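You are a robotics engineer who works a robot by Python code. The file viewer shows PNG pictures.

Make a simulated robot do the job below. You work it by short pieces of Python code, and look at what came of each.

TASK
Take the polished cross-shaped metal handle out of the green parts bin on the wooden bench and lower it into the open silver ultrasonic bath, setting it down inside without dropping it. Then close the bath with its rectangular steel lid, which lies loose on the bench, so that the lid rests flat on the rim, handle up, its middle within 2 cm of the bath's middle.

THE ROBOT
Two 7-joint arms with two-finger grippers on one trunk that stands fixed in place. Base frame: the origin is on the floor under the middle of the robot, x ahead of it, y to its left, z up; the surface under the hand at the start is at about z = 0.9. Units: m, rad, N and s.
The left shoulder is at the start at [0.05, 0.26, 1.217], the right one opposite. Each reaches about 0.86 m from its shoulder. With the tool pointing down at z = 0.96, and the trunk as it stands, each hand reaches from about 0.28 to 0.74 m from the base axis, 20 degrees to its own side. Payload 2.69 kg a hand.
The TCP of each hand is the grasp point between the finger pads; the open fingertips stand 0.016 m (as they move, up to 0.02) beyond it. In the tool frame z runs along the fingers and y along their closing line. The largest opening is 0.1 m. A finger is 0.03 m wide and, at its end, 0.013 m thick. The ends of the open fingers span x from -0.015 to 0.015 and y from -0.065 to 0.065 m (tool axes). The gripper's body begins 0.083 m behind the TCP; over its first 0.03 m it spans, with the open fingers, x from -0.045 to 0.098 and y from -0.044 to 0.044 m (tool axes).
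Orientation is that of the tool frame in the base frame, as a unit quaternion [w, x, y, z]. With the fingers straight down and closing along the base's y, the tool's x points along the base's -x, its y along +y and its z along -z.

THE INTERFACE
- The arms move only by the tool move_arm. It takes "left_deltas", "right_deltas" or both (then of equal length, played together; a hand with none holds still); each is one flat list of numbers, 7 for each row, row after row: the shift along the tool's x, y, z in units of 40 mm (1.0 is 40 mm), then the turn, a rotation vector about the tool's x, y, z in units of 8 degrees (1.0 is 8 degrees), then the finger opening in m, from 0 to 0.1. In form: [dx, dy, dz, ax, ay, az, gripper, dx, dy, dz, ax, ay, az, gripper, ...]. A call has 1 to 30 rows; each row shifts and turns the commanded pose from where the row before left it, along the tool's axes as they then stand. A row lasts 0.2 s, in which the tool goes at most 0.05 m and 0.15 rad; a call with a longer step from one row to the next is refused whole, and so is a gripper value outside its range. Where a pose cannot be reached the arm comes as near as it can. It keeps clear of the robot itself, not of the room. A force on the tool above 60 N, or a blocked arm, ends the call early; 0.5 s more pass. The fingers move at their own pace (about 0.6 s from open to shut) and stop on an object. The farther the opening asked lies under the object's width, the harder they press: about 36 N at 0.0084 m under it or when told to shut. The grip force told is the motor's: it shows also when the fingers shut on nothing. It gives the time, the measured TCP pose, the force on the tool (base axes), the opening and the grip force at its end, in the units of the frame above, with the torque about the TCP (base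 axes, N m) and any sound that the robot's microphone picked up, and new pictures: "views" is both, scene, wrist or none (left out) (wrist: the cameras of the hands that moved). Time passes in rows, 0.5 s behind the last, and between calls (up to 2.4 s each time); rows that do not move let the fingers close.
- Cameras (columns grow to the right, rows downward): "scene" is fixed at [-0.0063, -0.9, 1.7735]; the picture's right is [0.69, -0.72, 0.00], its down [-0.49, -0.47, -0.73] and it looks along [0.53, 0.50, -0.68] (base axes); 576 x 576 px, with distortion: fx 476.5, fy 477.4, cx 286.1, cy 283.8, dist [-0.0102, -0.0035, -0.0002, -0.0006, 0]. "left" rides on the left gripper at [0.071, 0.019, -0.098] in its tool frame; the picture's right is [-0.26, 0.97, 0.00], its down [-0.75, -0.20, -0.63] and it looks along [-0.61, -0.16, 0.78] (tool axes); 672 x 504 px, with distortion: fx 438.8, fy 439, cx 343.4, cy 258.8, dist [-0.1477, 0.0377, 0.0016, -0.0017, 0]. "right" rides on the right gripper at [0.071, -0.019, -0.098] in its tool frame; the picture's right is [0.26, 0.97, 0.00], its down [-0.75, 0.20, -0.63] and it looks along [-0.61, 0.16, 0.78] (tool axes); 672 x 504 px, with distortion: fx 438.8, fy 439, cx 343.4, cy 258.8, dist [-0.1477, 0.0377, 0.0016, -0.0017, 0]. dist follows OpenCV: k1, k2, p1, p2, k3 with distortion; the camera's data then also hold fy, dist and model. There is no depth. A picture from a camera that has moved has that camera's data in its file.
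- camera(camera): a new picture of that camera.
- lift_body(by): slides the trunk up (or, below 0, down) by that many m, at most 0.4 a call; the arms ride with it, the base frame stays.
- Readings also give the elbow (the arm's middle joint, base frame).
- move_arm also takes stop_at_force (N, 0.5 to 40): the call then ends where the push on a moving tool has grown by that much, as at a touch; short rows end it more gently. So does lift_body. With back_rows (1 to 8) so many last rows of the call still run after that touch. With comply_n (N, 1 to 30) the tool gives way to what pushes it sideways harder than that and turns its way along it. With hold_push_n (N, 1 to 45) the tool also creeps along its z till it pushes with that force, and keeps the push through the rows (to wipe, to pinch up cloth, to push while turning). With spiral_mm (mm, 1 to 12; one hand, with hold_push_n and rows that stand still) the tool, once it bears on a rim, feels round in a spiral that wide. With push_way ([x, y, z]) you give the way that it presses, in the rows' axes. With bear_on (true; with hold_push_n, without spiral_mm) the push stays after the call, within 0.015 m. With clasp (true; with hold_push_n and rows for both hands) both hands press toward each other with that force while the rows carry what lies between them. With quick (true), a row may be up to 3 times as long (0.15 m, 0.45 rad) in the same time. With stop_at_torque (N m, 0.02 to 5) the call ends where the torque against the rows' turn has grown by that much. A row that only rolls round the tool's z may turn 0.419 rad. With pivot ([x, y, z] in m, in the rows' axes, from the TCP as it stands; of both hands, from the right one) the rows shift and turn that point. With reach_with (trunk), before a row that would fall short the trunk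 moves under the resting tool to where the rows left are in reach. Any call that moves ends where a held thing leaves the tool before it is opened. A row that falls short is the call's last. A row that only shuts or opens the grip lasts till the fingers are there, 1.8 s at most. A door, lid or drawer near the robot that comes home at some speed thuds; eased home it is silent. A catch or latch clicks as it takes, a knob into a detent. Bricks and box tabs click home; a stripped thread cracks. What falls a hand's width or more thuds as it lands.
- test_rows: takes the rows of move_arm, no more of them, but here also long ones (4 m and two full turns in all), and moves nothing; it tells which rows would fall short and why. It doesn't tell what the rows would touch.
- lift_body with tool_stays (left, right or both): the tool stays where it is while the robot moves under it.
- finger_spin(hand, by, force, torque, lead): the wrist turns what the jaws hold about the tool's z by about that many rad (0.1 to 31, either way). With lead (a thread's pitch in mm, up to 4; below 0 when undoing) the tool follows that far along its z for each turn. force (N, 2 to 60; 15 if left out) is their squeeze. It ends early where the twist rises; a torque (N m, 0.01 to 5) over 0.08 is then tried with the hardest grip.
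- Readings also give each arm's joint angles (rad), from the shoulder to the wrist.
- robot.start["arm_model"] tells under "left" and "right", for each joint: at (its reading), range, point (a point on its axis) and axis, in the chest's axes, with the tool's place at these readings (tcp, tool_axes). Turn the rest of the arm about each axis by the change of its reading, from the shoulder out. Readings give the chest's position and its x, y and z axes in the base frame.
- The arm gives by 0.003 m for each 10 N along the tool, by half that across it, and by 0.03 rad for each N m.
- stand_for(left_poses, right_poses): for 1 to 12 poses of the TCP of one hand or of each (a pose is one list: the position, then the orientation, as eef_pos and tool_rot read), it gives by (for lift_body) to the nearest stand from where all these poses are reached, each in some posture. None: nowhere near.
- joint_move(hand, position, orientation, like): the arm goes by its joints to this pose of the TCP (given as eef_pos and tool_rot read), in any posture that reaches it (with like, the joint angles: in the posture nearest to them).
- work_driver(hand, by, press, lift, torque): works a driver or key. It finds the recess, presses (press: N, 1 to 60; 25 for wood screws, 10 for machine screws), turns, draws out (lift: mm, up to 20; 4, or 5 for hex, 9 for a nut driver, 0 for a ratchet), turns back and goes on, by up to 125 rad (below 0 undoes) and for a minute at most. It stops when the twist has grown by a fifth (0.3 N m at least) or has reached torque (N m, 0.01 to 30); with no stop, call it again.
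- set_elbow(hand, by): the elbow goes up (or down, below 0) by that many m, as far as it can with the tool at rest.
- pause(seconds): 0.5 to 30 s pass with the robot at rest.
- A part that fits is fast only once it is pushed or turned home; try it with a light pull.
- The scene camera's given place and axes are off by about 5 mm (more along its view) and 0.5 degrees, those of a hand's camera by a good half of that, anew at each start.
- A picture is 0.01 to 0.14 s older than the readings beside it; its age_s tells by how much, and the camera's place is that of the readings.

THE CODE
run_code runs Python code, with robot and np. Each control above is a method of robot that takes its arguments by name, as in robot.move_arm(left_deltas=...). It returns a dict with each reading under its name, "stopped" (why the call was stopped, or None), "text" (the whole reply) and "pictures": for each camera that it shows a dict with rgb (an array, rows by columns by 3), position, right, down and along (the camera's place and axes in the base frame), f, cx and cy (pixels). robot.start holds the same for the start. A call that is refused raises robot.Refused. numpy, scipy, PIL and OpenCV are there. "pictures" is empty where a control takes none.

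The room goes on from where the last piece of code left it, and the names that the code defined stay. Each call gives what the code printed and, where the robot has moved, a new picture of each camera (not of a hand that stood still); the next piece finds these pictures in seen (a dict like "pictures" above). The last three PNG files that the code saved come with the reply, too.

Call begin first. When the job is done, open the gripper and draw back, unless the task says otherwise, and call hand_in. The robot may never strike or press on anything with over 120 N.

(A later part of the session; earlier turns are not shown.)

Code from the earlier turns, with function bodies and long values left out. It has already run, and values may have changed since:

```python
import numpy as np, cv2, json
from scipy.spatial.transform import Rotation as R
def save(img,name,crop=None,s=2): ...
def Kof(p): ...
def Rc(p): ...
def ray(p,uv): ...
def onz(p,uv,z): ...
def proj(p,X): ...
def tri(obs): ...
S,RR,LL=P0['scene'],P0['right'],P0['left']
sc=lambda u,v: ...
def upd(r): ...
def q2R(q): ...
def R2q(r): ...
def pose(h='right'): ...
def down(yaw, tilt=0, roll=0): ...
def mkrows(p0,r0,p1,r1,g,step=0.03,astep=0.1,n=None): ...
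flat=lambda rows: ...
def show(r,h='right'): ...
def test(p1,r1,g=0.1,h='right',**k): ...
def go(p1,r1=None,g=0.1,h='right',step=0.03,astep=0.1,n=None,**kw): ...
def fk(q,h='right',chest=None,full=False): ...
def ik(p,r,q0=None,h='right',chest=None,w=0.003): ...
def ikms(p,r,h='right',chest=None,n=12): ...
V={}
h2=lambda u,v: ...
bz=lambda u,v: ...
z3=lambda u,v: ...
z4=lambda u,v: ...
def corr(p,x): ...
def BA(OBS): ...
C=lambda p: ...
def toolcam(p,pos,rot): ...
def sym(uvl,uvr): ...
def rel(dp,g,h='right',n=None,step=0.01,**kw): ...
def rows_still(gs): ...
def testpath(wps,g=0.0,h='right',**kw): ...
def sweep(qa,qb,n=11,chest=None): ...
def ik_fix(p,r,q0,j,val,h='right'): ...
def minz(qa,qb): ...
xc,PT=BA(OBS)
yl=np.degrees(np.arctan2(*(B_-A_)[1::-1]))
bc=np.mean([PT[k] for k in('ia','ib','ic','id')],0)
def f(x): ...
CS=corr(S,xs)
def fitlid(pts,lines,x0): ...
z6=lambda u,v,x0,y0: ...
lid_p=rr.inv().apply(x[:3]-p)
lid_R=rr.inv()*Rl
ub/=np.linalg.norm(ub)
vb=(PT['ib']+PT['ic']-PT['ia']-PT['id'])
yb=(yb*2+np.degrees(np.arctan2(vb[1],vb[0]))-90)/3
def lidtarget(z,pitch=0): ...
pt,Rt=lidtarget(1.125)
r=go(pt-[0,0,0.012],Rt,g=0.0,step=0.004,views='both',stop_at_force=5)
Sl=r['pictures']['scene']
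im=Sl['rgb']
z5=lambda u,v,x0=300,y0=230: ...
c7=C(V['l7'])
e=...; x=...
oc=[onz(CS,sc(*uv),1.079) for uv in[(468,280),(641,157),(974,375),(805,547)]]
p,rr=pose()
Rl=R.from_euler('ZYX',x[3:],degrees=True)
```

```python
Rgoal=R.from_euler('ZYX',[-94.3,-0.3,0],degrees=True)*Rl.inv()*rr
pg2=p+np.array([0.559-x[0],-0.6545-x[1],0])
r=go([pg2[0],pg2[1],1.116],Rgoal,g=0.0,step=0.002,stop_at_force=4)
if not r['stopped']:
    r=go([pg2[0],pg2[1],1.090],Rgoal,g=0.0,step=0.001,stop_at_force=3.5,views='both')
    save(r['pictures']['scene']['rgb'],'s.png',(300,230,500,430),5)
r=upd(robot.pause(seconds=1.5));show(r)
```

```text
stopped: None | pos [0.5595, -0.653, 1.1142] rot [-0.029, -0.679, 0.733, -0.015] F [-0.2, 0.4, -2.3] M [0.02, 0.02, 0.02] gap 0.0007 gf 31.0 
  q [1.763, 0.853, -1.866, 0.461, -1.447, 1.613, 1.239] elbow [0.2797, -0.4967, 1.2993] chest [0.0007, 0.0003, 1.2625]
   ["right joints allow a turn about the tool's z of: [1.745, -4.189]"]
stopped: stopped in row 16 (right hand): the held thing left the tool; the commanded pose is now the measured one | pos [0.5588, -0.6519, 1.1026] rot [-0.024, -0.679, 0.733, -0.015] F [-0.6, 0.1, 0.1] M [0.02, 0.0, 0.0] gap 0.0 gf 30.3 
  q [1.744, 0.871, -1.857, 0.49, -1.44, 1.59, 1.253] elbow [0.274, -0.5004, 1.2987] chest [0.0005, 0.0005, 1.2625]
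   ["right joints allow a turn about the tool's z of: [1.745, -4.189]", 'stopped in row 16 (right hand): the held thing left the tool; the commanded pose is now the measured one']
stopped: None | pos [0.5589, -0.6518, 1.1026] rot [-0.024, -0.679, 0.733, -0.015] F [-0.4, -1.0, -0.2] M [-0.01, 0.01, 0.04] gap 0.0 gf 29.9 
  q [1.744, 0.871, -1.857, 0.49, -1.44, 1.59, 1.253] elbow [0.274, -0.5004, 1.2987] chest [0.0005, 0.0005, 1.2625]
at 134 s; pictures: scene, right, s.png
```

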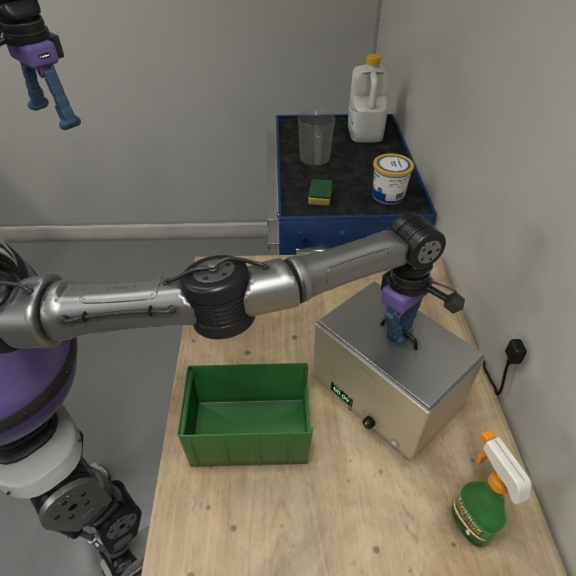

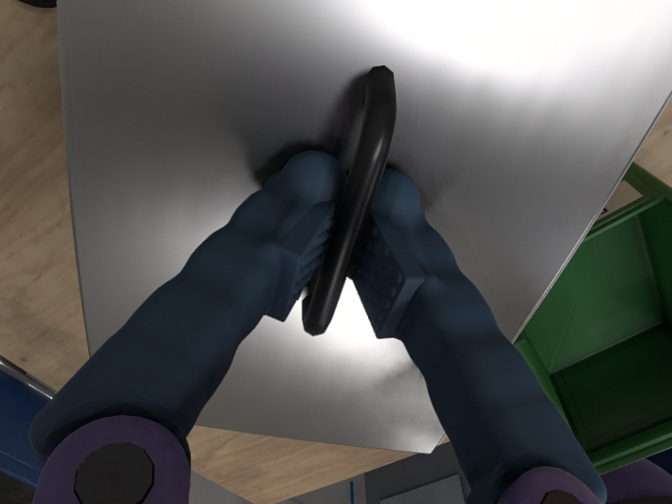

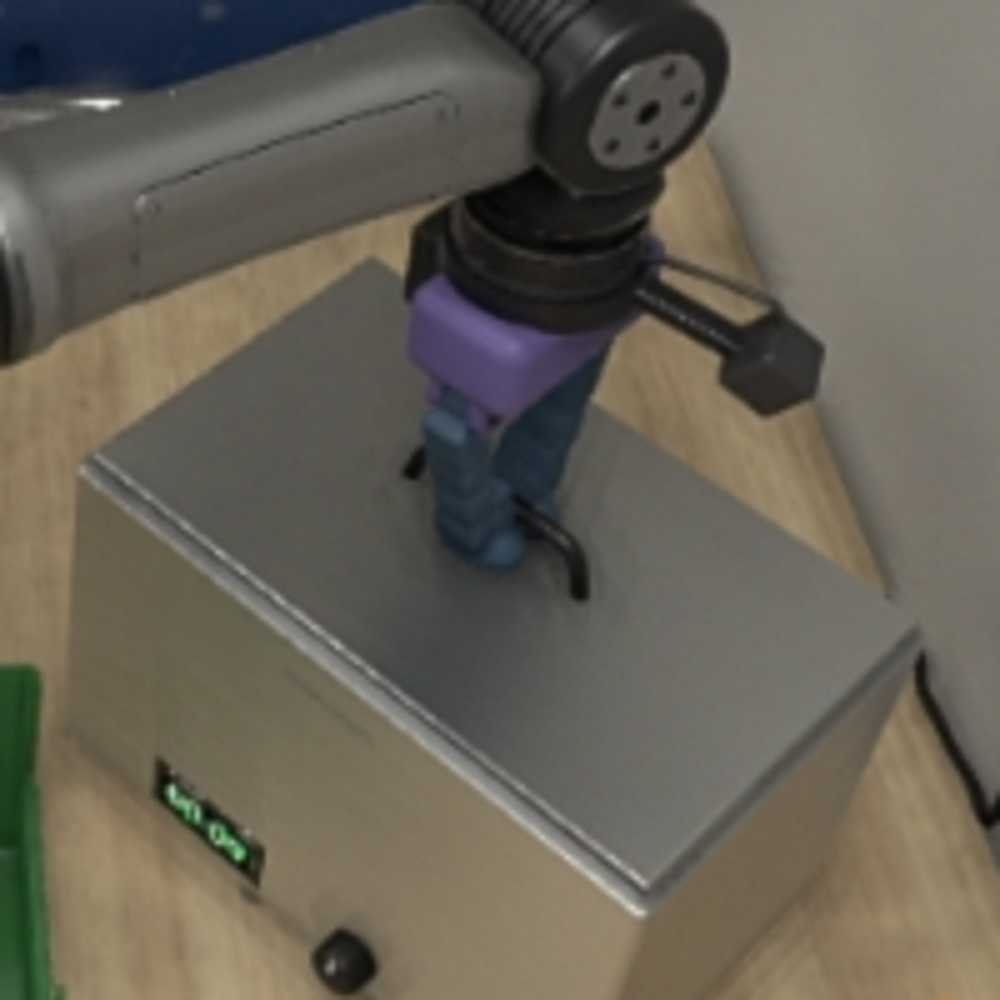

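```python
r=upd(robot.move_arm(right_deltas=rows_still([0.004,0.008,0.014,0.02,0.028,0.036,0.044,0.044,0.044]),views='wrist'));show(r)
p,rr=pose()
r=go(p+np.array([0,0.008,0.05]),down(yb+180,8),g=0.044,step=0.004,stop_at_force=3,views='both')
save(r['pictures']['scene']['rgb'],'s.png',(300,230,500,430),5)
```

```text
stopped: None | pos [0.5603, -0.6523, 1.1059] rot [-0.024, -0.68, 0.733, -0.019] F [-1.3, 1.4, 5.4] M [0.06, -0.15, 0.06] gap 0.0433 gf 0.0 
  q [1.749, 0.874, -1.857, 0.497, -1.443, 1.588, 1.255] elbow [0.2724, -0.5014, 1.2939] chest [-0.0015, 0.0006, 1.2617]
   ["right joints allow a turn about the tool's z of: [1.745, -4.189]"]
stopped: None | pos [0.5585, -0.6441, 1.1527] rot [-0.052, -0.679, 0.731, -0.045] F [-0.6, -1.1, 0.2] M [0.01, -0.01, 0.0] gap 0.0439 gf 0.0 
  q [1.866, 0.894, -1.888, 0.62, -1.531, 1.646, 1.34] elbow [0.2638, -0.5092, 1.319] chest [-0.0007, -0.0008, 1.2624]
   ["right joints allow a turn about the tool's z of: [1.571, -4.189]"]
at 139 s; pictures: scene, right, s.png
```

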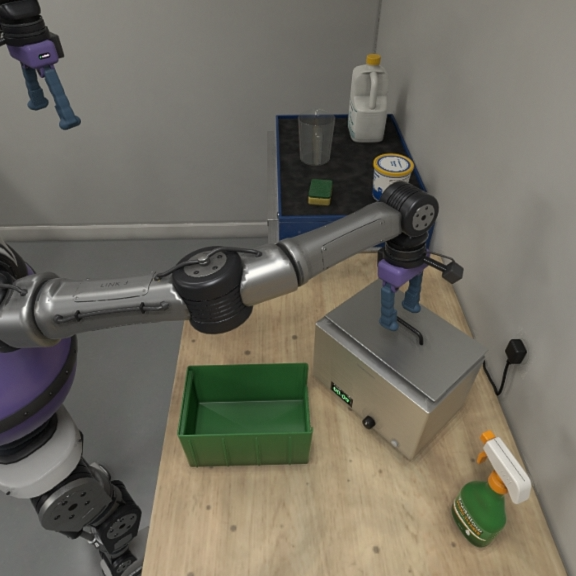

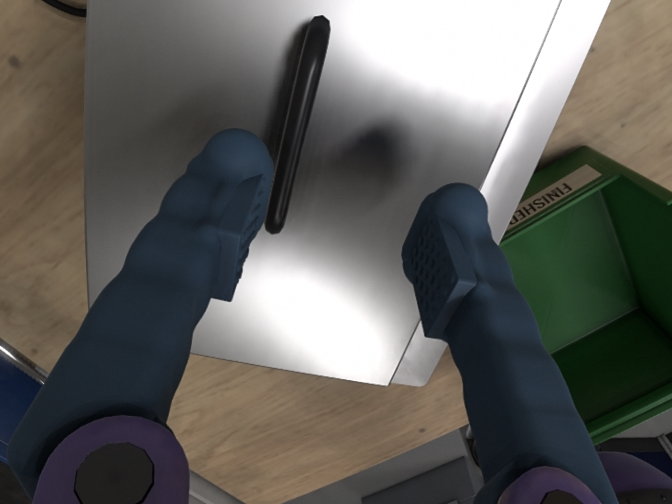

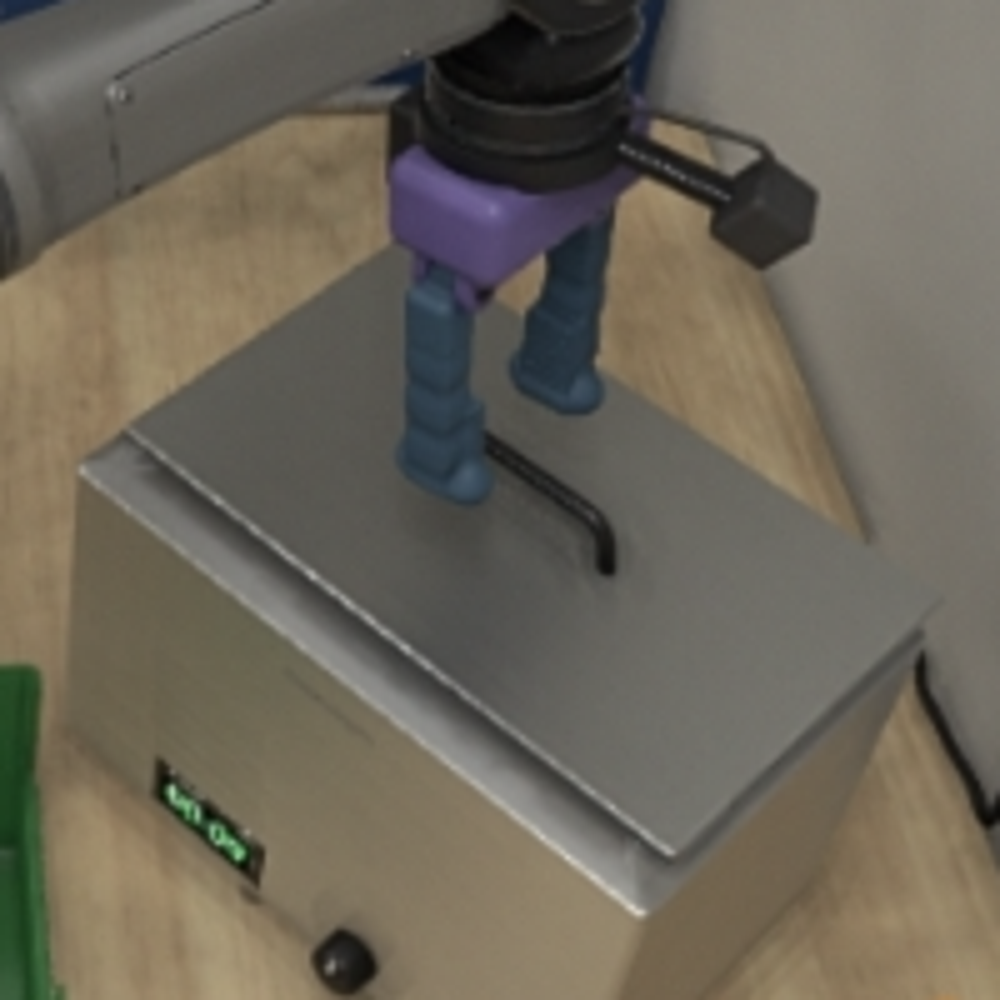

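```python
V['l8']=r['pictures']['right'];c8=C(V['l8'])
x,e=fitlid([(CS,'A',z5(126,430)),(CS,'B',z5(676,856)),(CS,'C',z5(942,598)),(c8,'A',(388,385))],
 [(c8,'A','D',(191,353)),(c8,'A','B',(560,0)),(c8,'A','B',(480,190)),(c8,'D','C',(86,30)),(c8,'D','C',(89,300))],np.array([0.57,-0.655,1.085,yb,0,0]))
print(x,e)
print('rim corner',onz(c8,(424,386),1.079),oc[0])
save(V['l8']['rgb'],'l8.png',None,2)
```

```text
[  0.5774  -0.6546   1.0868 -94.946    0.0643   0.3753] [ 0.2 -0.5 -0.5 -0.6 -0.3 -1.2  0.9  0.1 -0.5 -0.2  0.6 -0.7  1. ]
rim corner [ 0.4813 -0.5121  1.079 ] [ 0.4827 -0.5141  1.079 ]
at 139 s; pictures: l8.png
```

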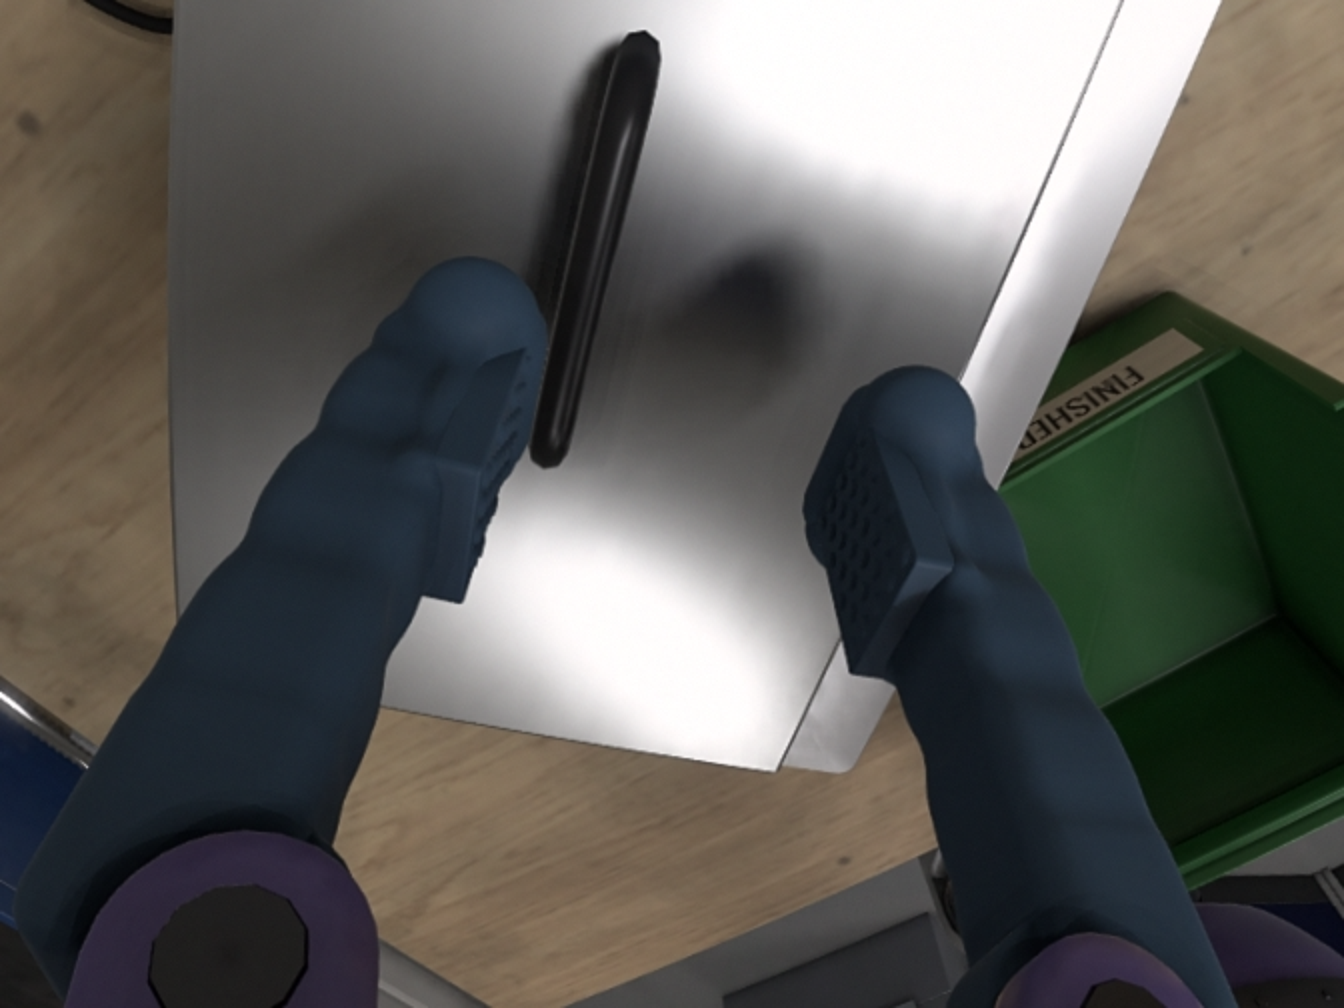

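```python
Rn=down(-94.3+180,8)
print(testpath([([0.567,-0.6535,1.14],Rn,3),([0.567,-0.6535,1.111],Rn,6),([0.54,-0.6515,1.111],Rn,6)],g=0.05))
r=go([0.567,-0.6535,1.14],Rn,g=0.05,step=0.004)
r=go([0.567,-0.6535,1.1115],Rn,g=0.05,step=0.0015,stop_at_force=3,views='both')
V['l9']=r['pictures']['right']
save(r['pictures']['scene']['rgb'],'s.png',(300,230,500,430),5)
```

```text
every row is in reach
stopped: None | pos [0.5677, -0.6544, 1.1392] rot [-0.052, -0.678, 0.732, -0.043] F [-0.2, 0.0, 0.1] M [-0.03, -0.01, 0.02] gap 0.05 gf 0.1 
  q [1.806, 0.82, -1.878, 0.452, -1.513, 1.62, 1.253] elbow [0.2846, -0.4896, 1.3127] chest [-0.0007, -0.0008, 1.2624]
   ["right joints allow a turn about the tool's z of: [1.745, -4.189]"]
stopped: None | pos [0.5676, -0.6528, 1.1142] rot [-0.051, -0.678, 0.732, -0.049] F [-1.0, -1.4, -0.1] M [-0.02, 0.0, 0.03] gap 0.05 gf 0.0 
  q [1.772, 0.867, -1.874, 0.543, -1.513, 1.566, 1.304] elbow [0.2749, -0.4999, 1.2989] chest [-0.0007, -0.001, 1.2624]
   ["right joints allow a turn about the tool's z of: [1.571, -4.189]"]
at 145 s; pictures: scene, right, s.png
```

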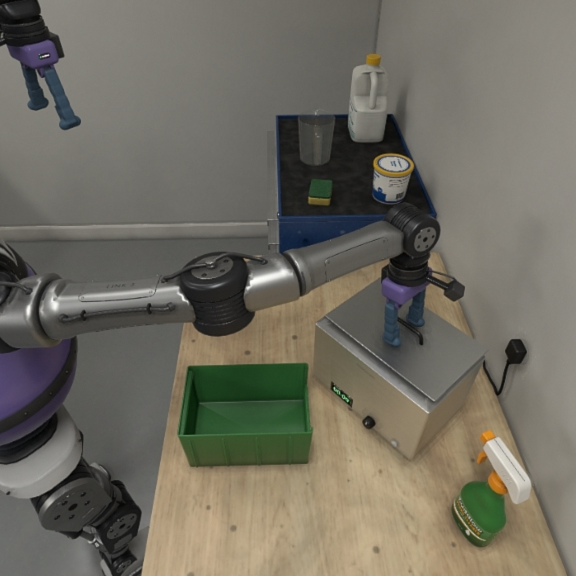

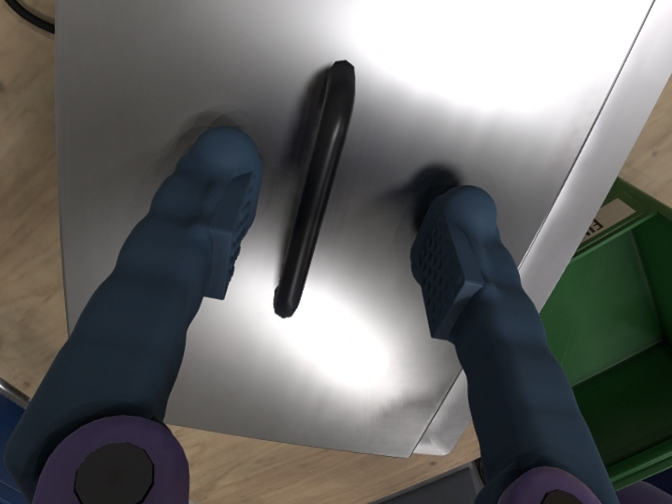

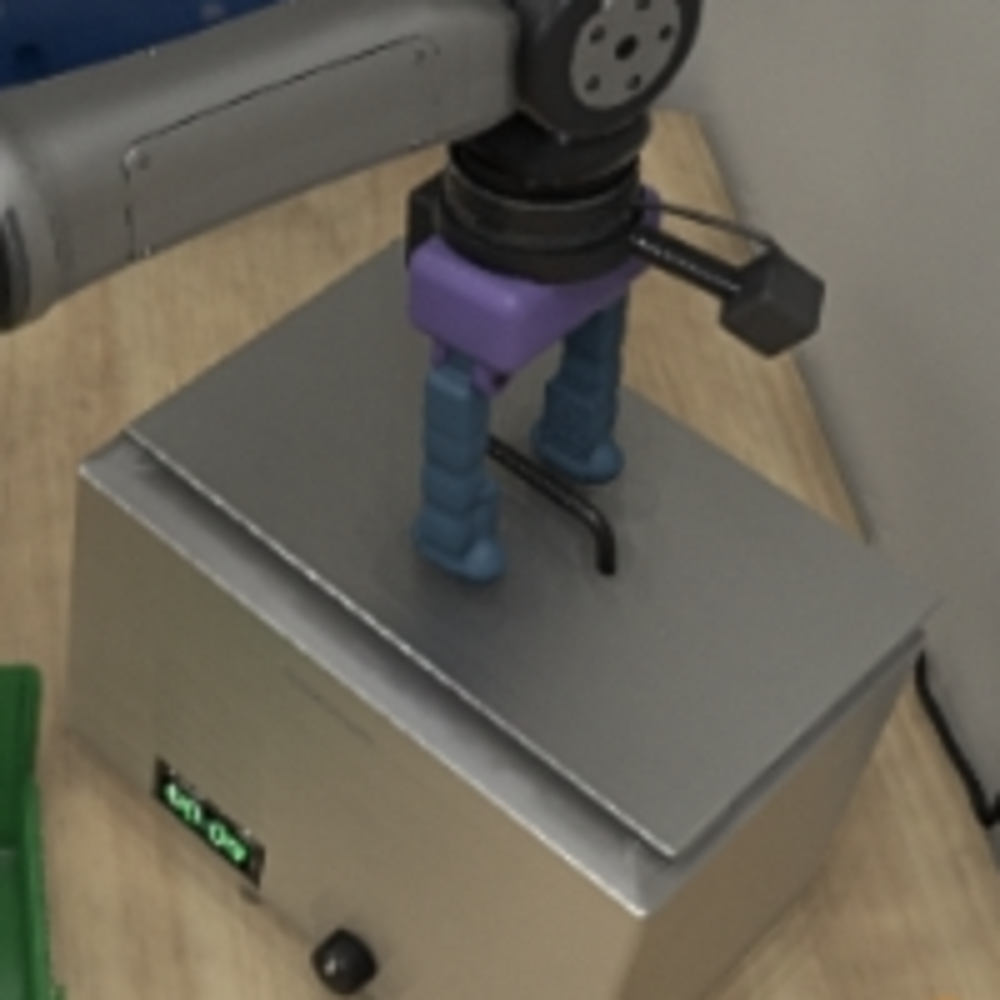

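```python
r=go([0.543,-0.6525,1.112],Rn,g=0.05,step=0.0012,stop_at_force=6,views='both')
V['l10']=r['pictures']['right']
save(r['pictures']['scene']['rgb'],'s.png',(300,230,500,430),5)
save(V['l10']['rgb'],'w.png',None,2)
```

```text
stopped: None | pos [0.5424, -0.654, 1.1126] rot [-0.051, -0.678, 0.732, -0.049] F [0.4, 0.0, -0.1] M [-0.01, -0.01, 0.05] gap 0.05 gf 0.3 
  q [1.819, 1.002, -1.883, 0.773, -1.545, 1.569, 1.398] elbow [0.2362, -0.527, 1.3028] chest [-0.0007, -0.0009, 1.2624]
   ["right joints allow a turn about the tool's z of: [1.571, -4.363]"]
at 149 s; pictures: scene, right, s.png, w.png
```

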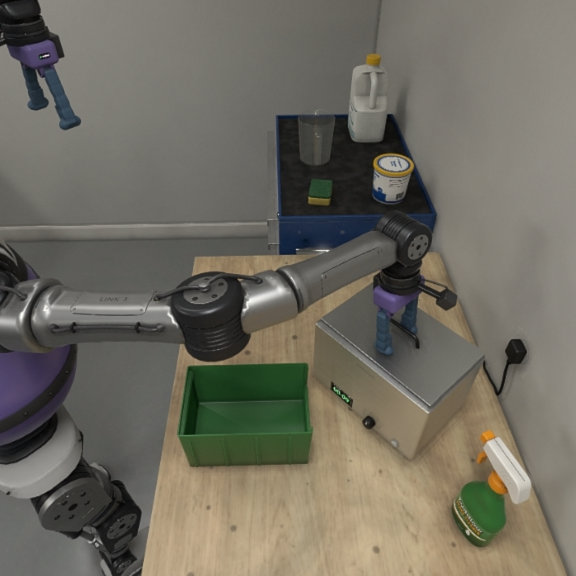

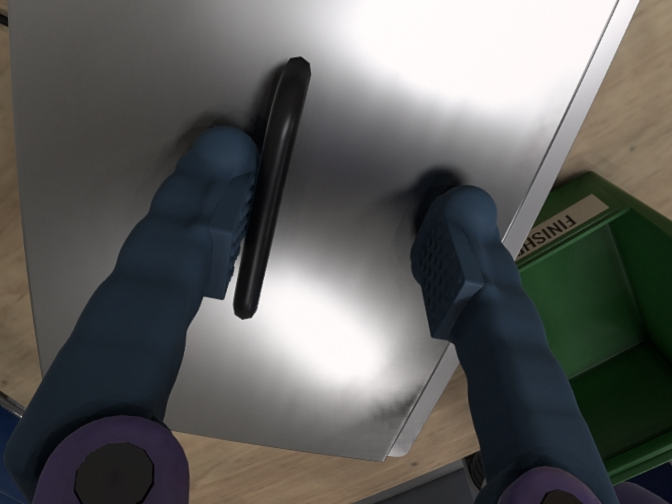

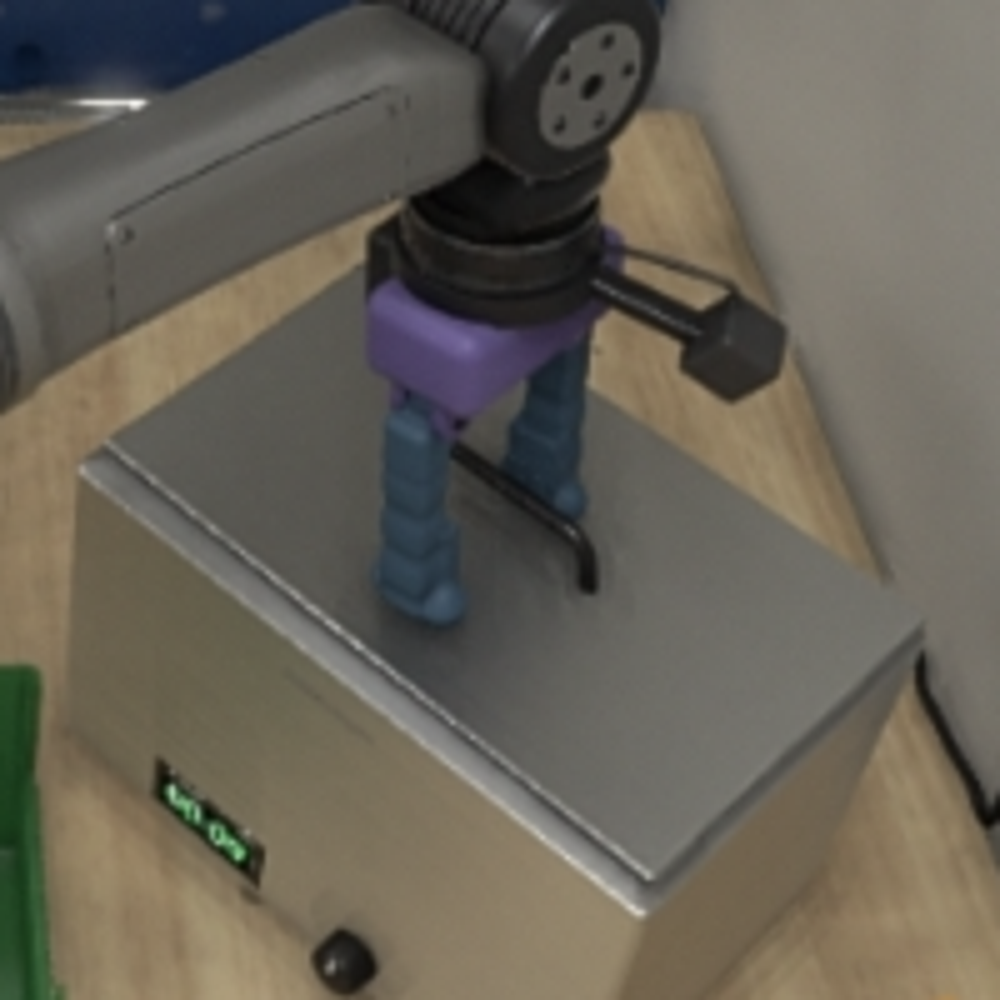

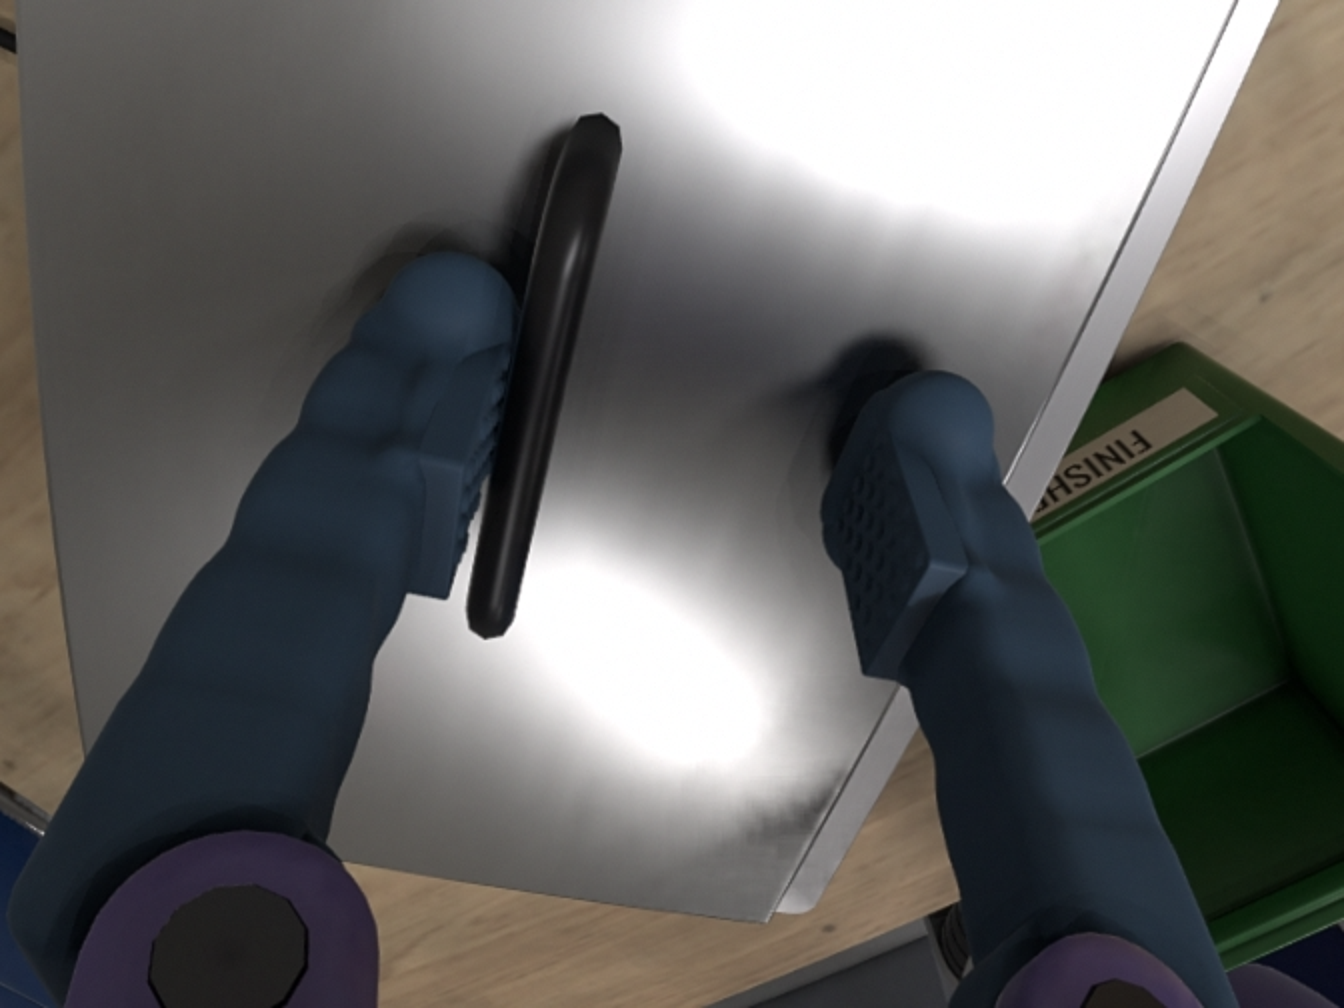

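```python
c10=C(V['l10'])
x,e=fitlid([(CS,'A',z5(105,444)),(CS,'B',z5(652,880)),(CS,'C',z5(926,618)),(c10,'A',h2(767,923))],
 [(c10,'A','D',h2(345,861)),(c10,'A','B',h2(1236,0)),(c10,'A','B',h2(1003,485)),(c10,'D','C',h2(18,50)),(c10,'D','C',h2(84,760))],np.array([0.565,-0.655,1.085,yb,0,0]))
print(x,e)
dx=float(np.clip(0.5595-x[0],-0.008,0));print(dx)
r=rel([dx,0,0],0.05,step=0.001,stop_at_force=6)
r=rel([0.012,0,0.002],0.05,step=0.002)
p,rr=pose()
r=go(p+np.array([0,0.005,0.05]),rr,g=0.05,step=0.005,stop_at_force=3)
r=go([0.555,-0.645,1.24],down(-94.3+180,28),g=0.1,step=0.01,views='both')
V['f1']=r['pictures']['right'];Sf=r['pictures']['scene']
save(Sf['rgb'],'s.png',(300,230,500,430),5)
save(V['f1']['rgb'],'w.png',None,2)
```

```text
[  0.5645  -0.6543   1.0879 -95.3473   0.2309   0.0913] [ 0.2 -0.9 -0.4 -1.  -0.4 -0.9  0.5 -0.3 -0.5  0.4 -0.5 -0.5  1. ]
-0.005000761866290837
stopped: None | pos [0.5378, -0.6544, 1.1118] rot [-0.051, -0.678, 0.732, -0.049] F [-0.3, -0.4, 0.6] M [0.04, 0.0, 0.02] gap 0.05 gf 0.8 
  q [1.829, 1.026, -1.885, 0.813, -1.552, 1.573, 1.414] elbow [0.2359, -0.5287, 1.3021] chest [-0.0007, -0.0009, 1.2624]
   ["right joints allow a turn about the tool's z of: [1.571, -4.363]"]
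stopped: None | pos [0.5496, -0.6544, 1.114] rot [-0.052, -0.678, 0.732, -0.049] F [0.4, -0.1, 0.6] M [-0.01, 0.0, -0.01] gap 0.05 gf 0.1 
  q [1.808, 0.969, -1.878, 0.717, -1.539, 1.573, 1.375] elbow [0.2488, -0.5199, 1.2995] chest [-0.0006, -0.0009, 1.2624]
   ["right joints allow a turn about the tool's z of: [1.571, -4.363]"]
stopped: None | pos [0.5497, -0.6499, 1.1637] rot [-0.052, -0.678, 0.732, -0.049] F [0.2, -0.3, 1.1] M [-0.01, -0.04, -0.03] gap 0.05 gf 0.0 
  q [1.892, 0.937, -1.868, 0.677, -1.566, 1.665, 1.354] elbow [0.2518, -0.5147, 1.3209] chest [-0.0007, -0.0009, 1.2624]
   ["right joints allow a turn about the tool's z of: [1.571, -4.363]"]
stopped: None | pos [0.5555, -0.6452, 1.24] rot [-0.175, -0.661, 0.712, -0.162] F [0.1, -0.4, 0.3] M [0.01, -0.04, 0.02] gap 0.0996 gf 0.1 
  q [2.051, 0.887, -1.967, 0.838, -1.827, 1.731, 1.473] elbow [0.251, -0.502, 1.359] chest [-0.0006, -0.0009, 1.2624]
   ["right joints allow a turn about the tool's z of: [1.571, -4.363]"]
at 157 s; pictures: scene, right, s.png, w.png
```

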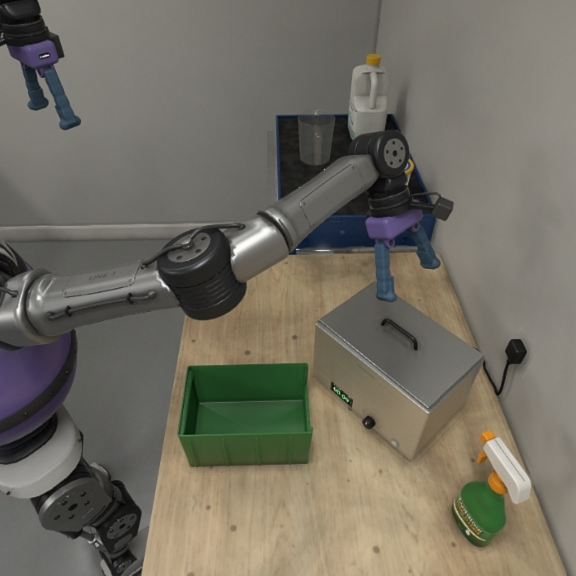

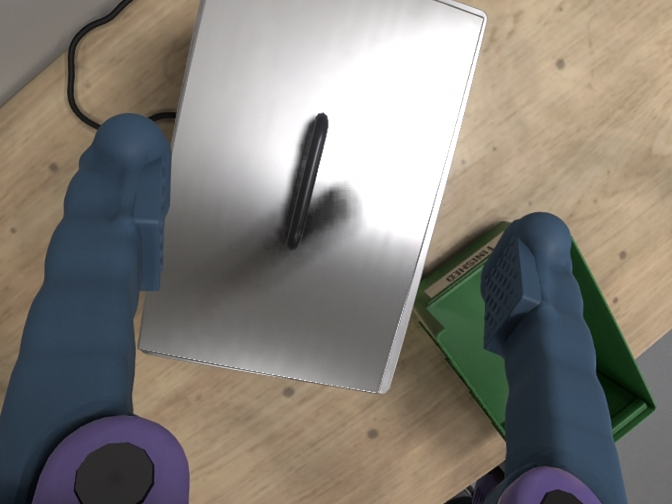

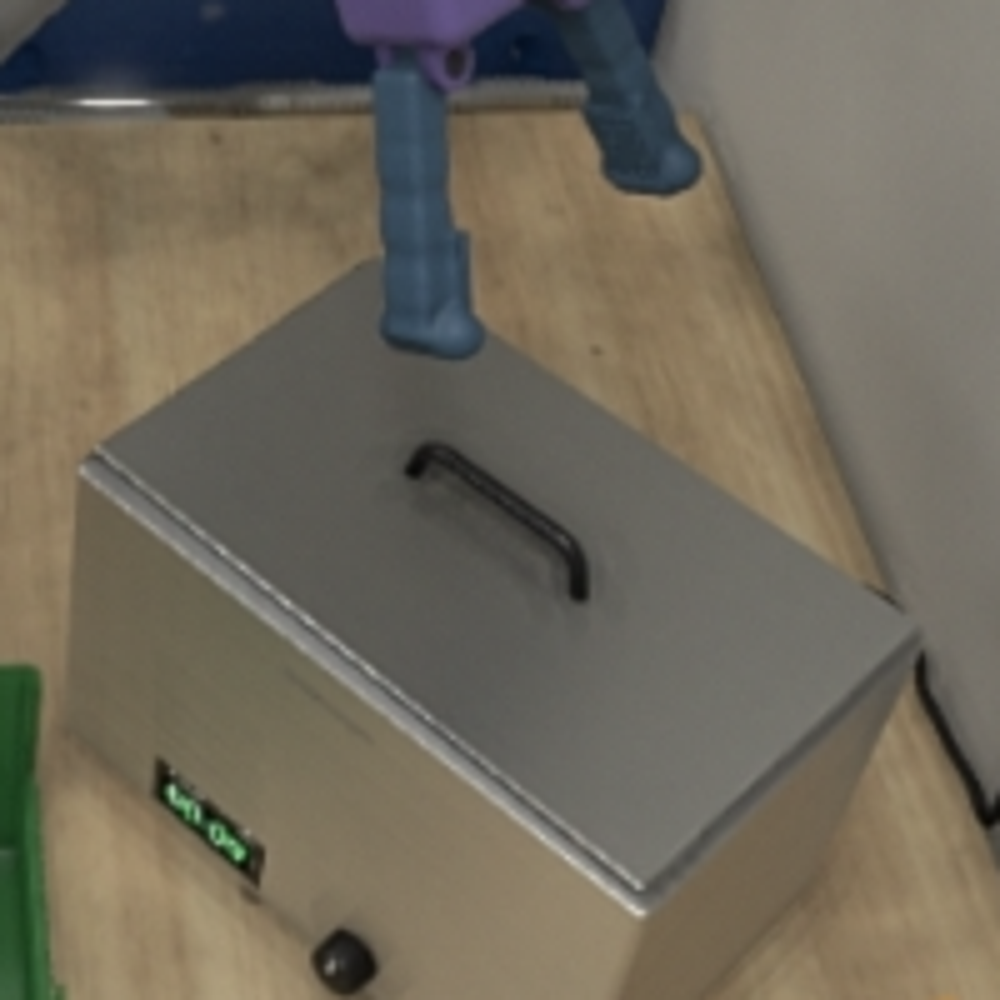

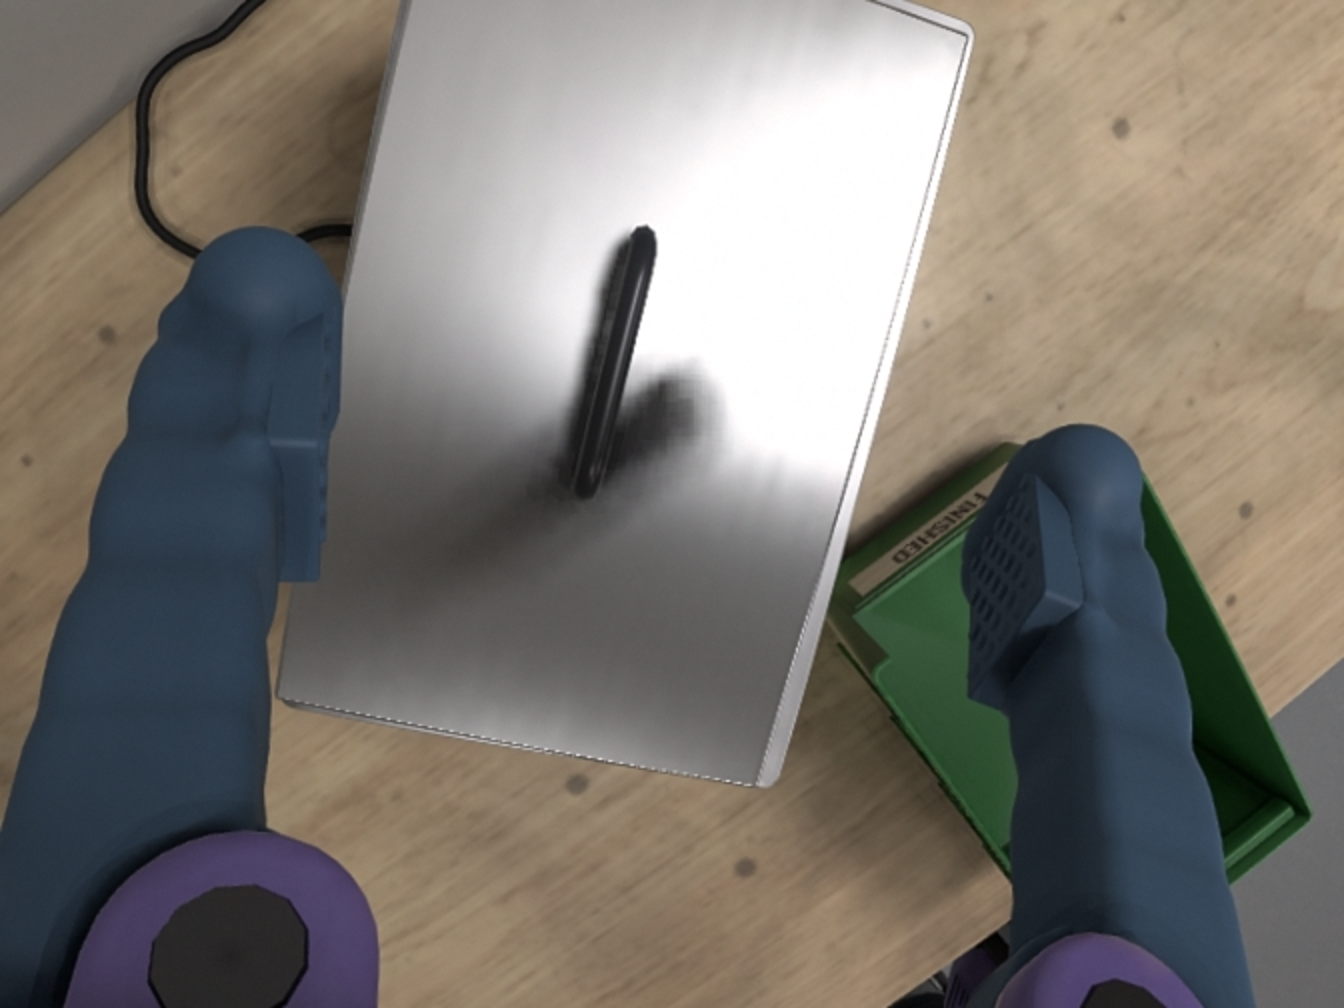

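```python
cf=C(V['f1'])
x,e=fitlid([(CS,'A',z5(98,448)),(CS,'B',z5(643,889)),(CS,'C',z5(917,626)),(cf,'A',h2(757,786)),(cf,'B',h2(968,36)),(cf,'D',h2(277,698))],[],np.array([0.56,-0.655,1.085,yb,0,0]))
print('lid',x,e,'offset from bath middle',np.linalg.norm(x[:2]-bc[:2]))
print(test([0.43,-0.40,1.30],down(130,10),step=0.025))
r=go([0.43,-0.40,1.30],down(130,10),g=0.1,step=0.02,views='scene')
Sf=r['pictures']['scene']
save(np.concatenate([S['rgb'][40:,150:],Sf['rgb'][40:,150:]],1),'cmp.png',None,1.8)
```

```text
lid [  0.5593  -0.6525   1.0859 -95.4485   0.4582   0.3757] [-0.8 -0.2 -1.7 -0.5 -1.2 -0.6  0.9 -0.4 -0.3 -0.4 -0.8 -0.6] offset from bath middle 0.003050594261618265
every row is in reach
stopped: None | pos [0.4288, -0.3992, 1.2992] rot [0.039, 0.901, -0.424, 0.081] F [0.5, 0.2, 0.0] M [0.02, -0.01, 0.03] gap 0.0996 gf 0.0 
  q [2.393, 1.101, -1.862, 1.765, -1.311, 1.934, 1.503] elbow [0.1668, -0.5481, 1.3785] chest [-0.0007, -0.0003, 1.2587]
   ["right joints allow a turn about the tool's z of: [1.571, -4.538]"]
at 161 s; pictures: scene, right, cmp.png
```

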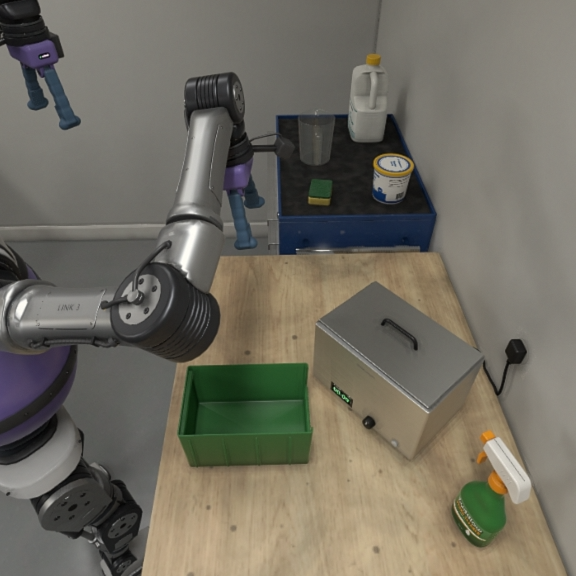

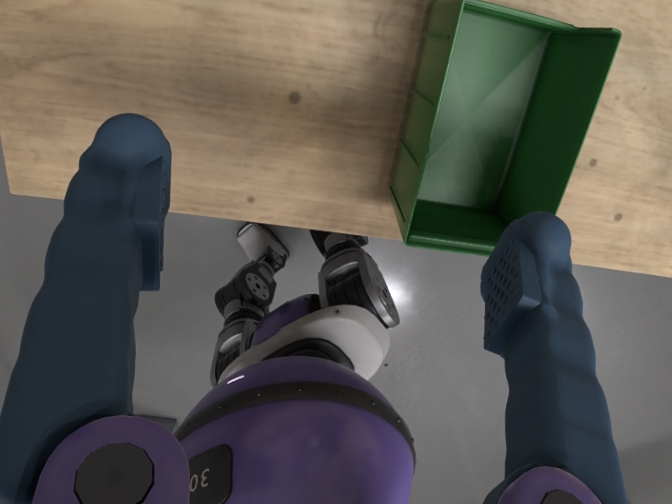

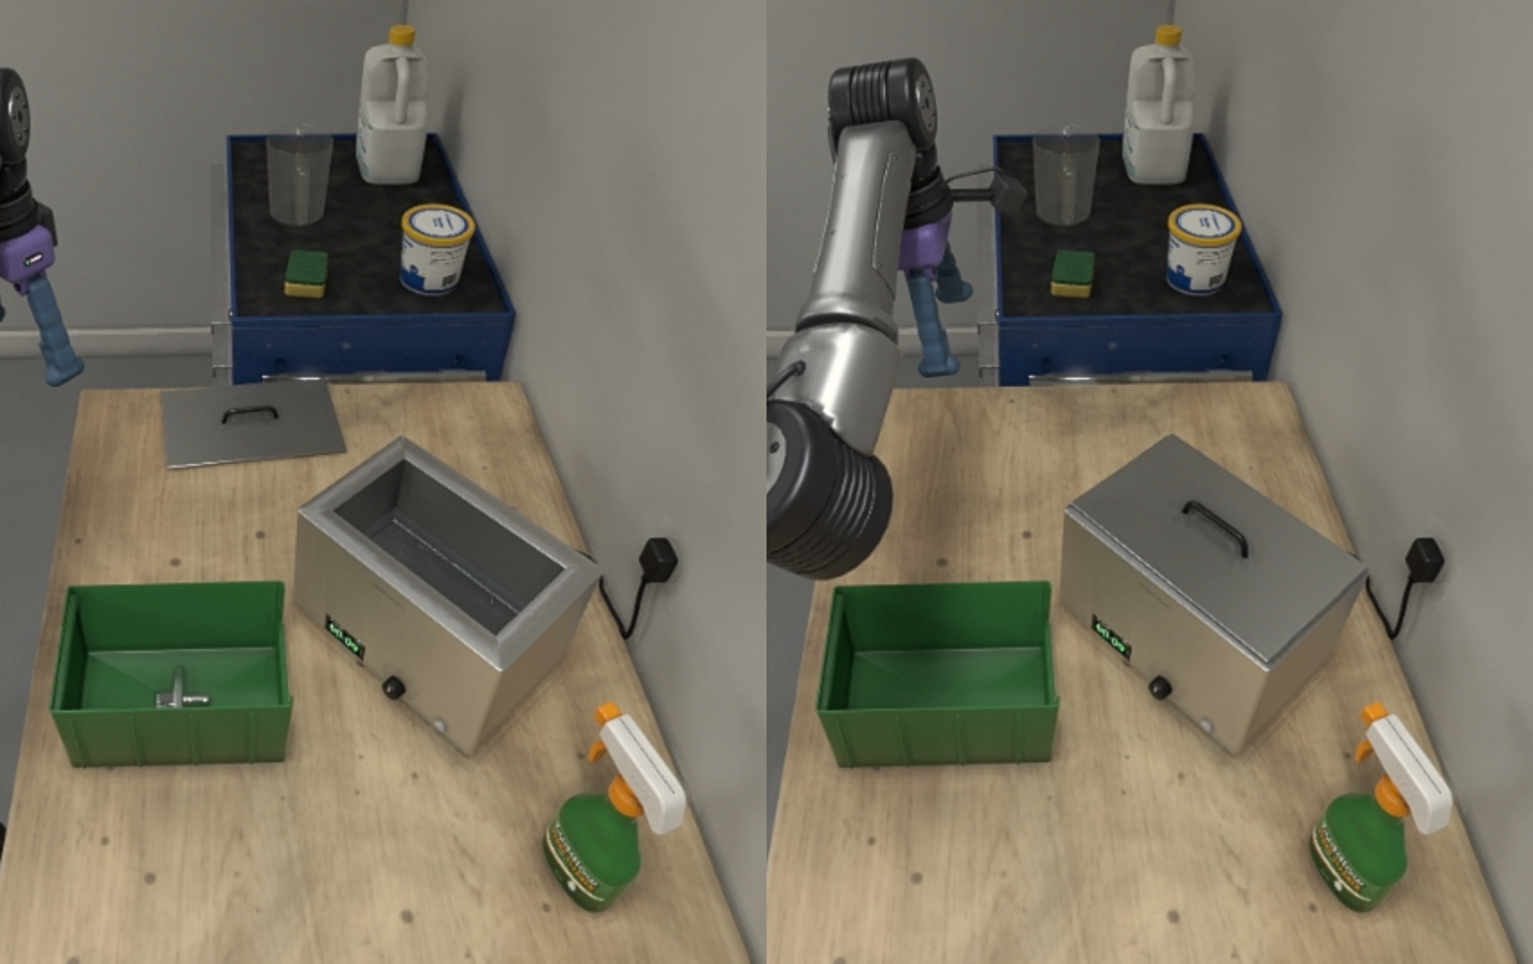

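Request:
hand_in()

```text
Handed in.
```

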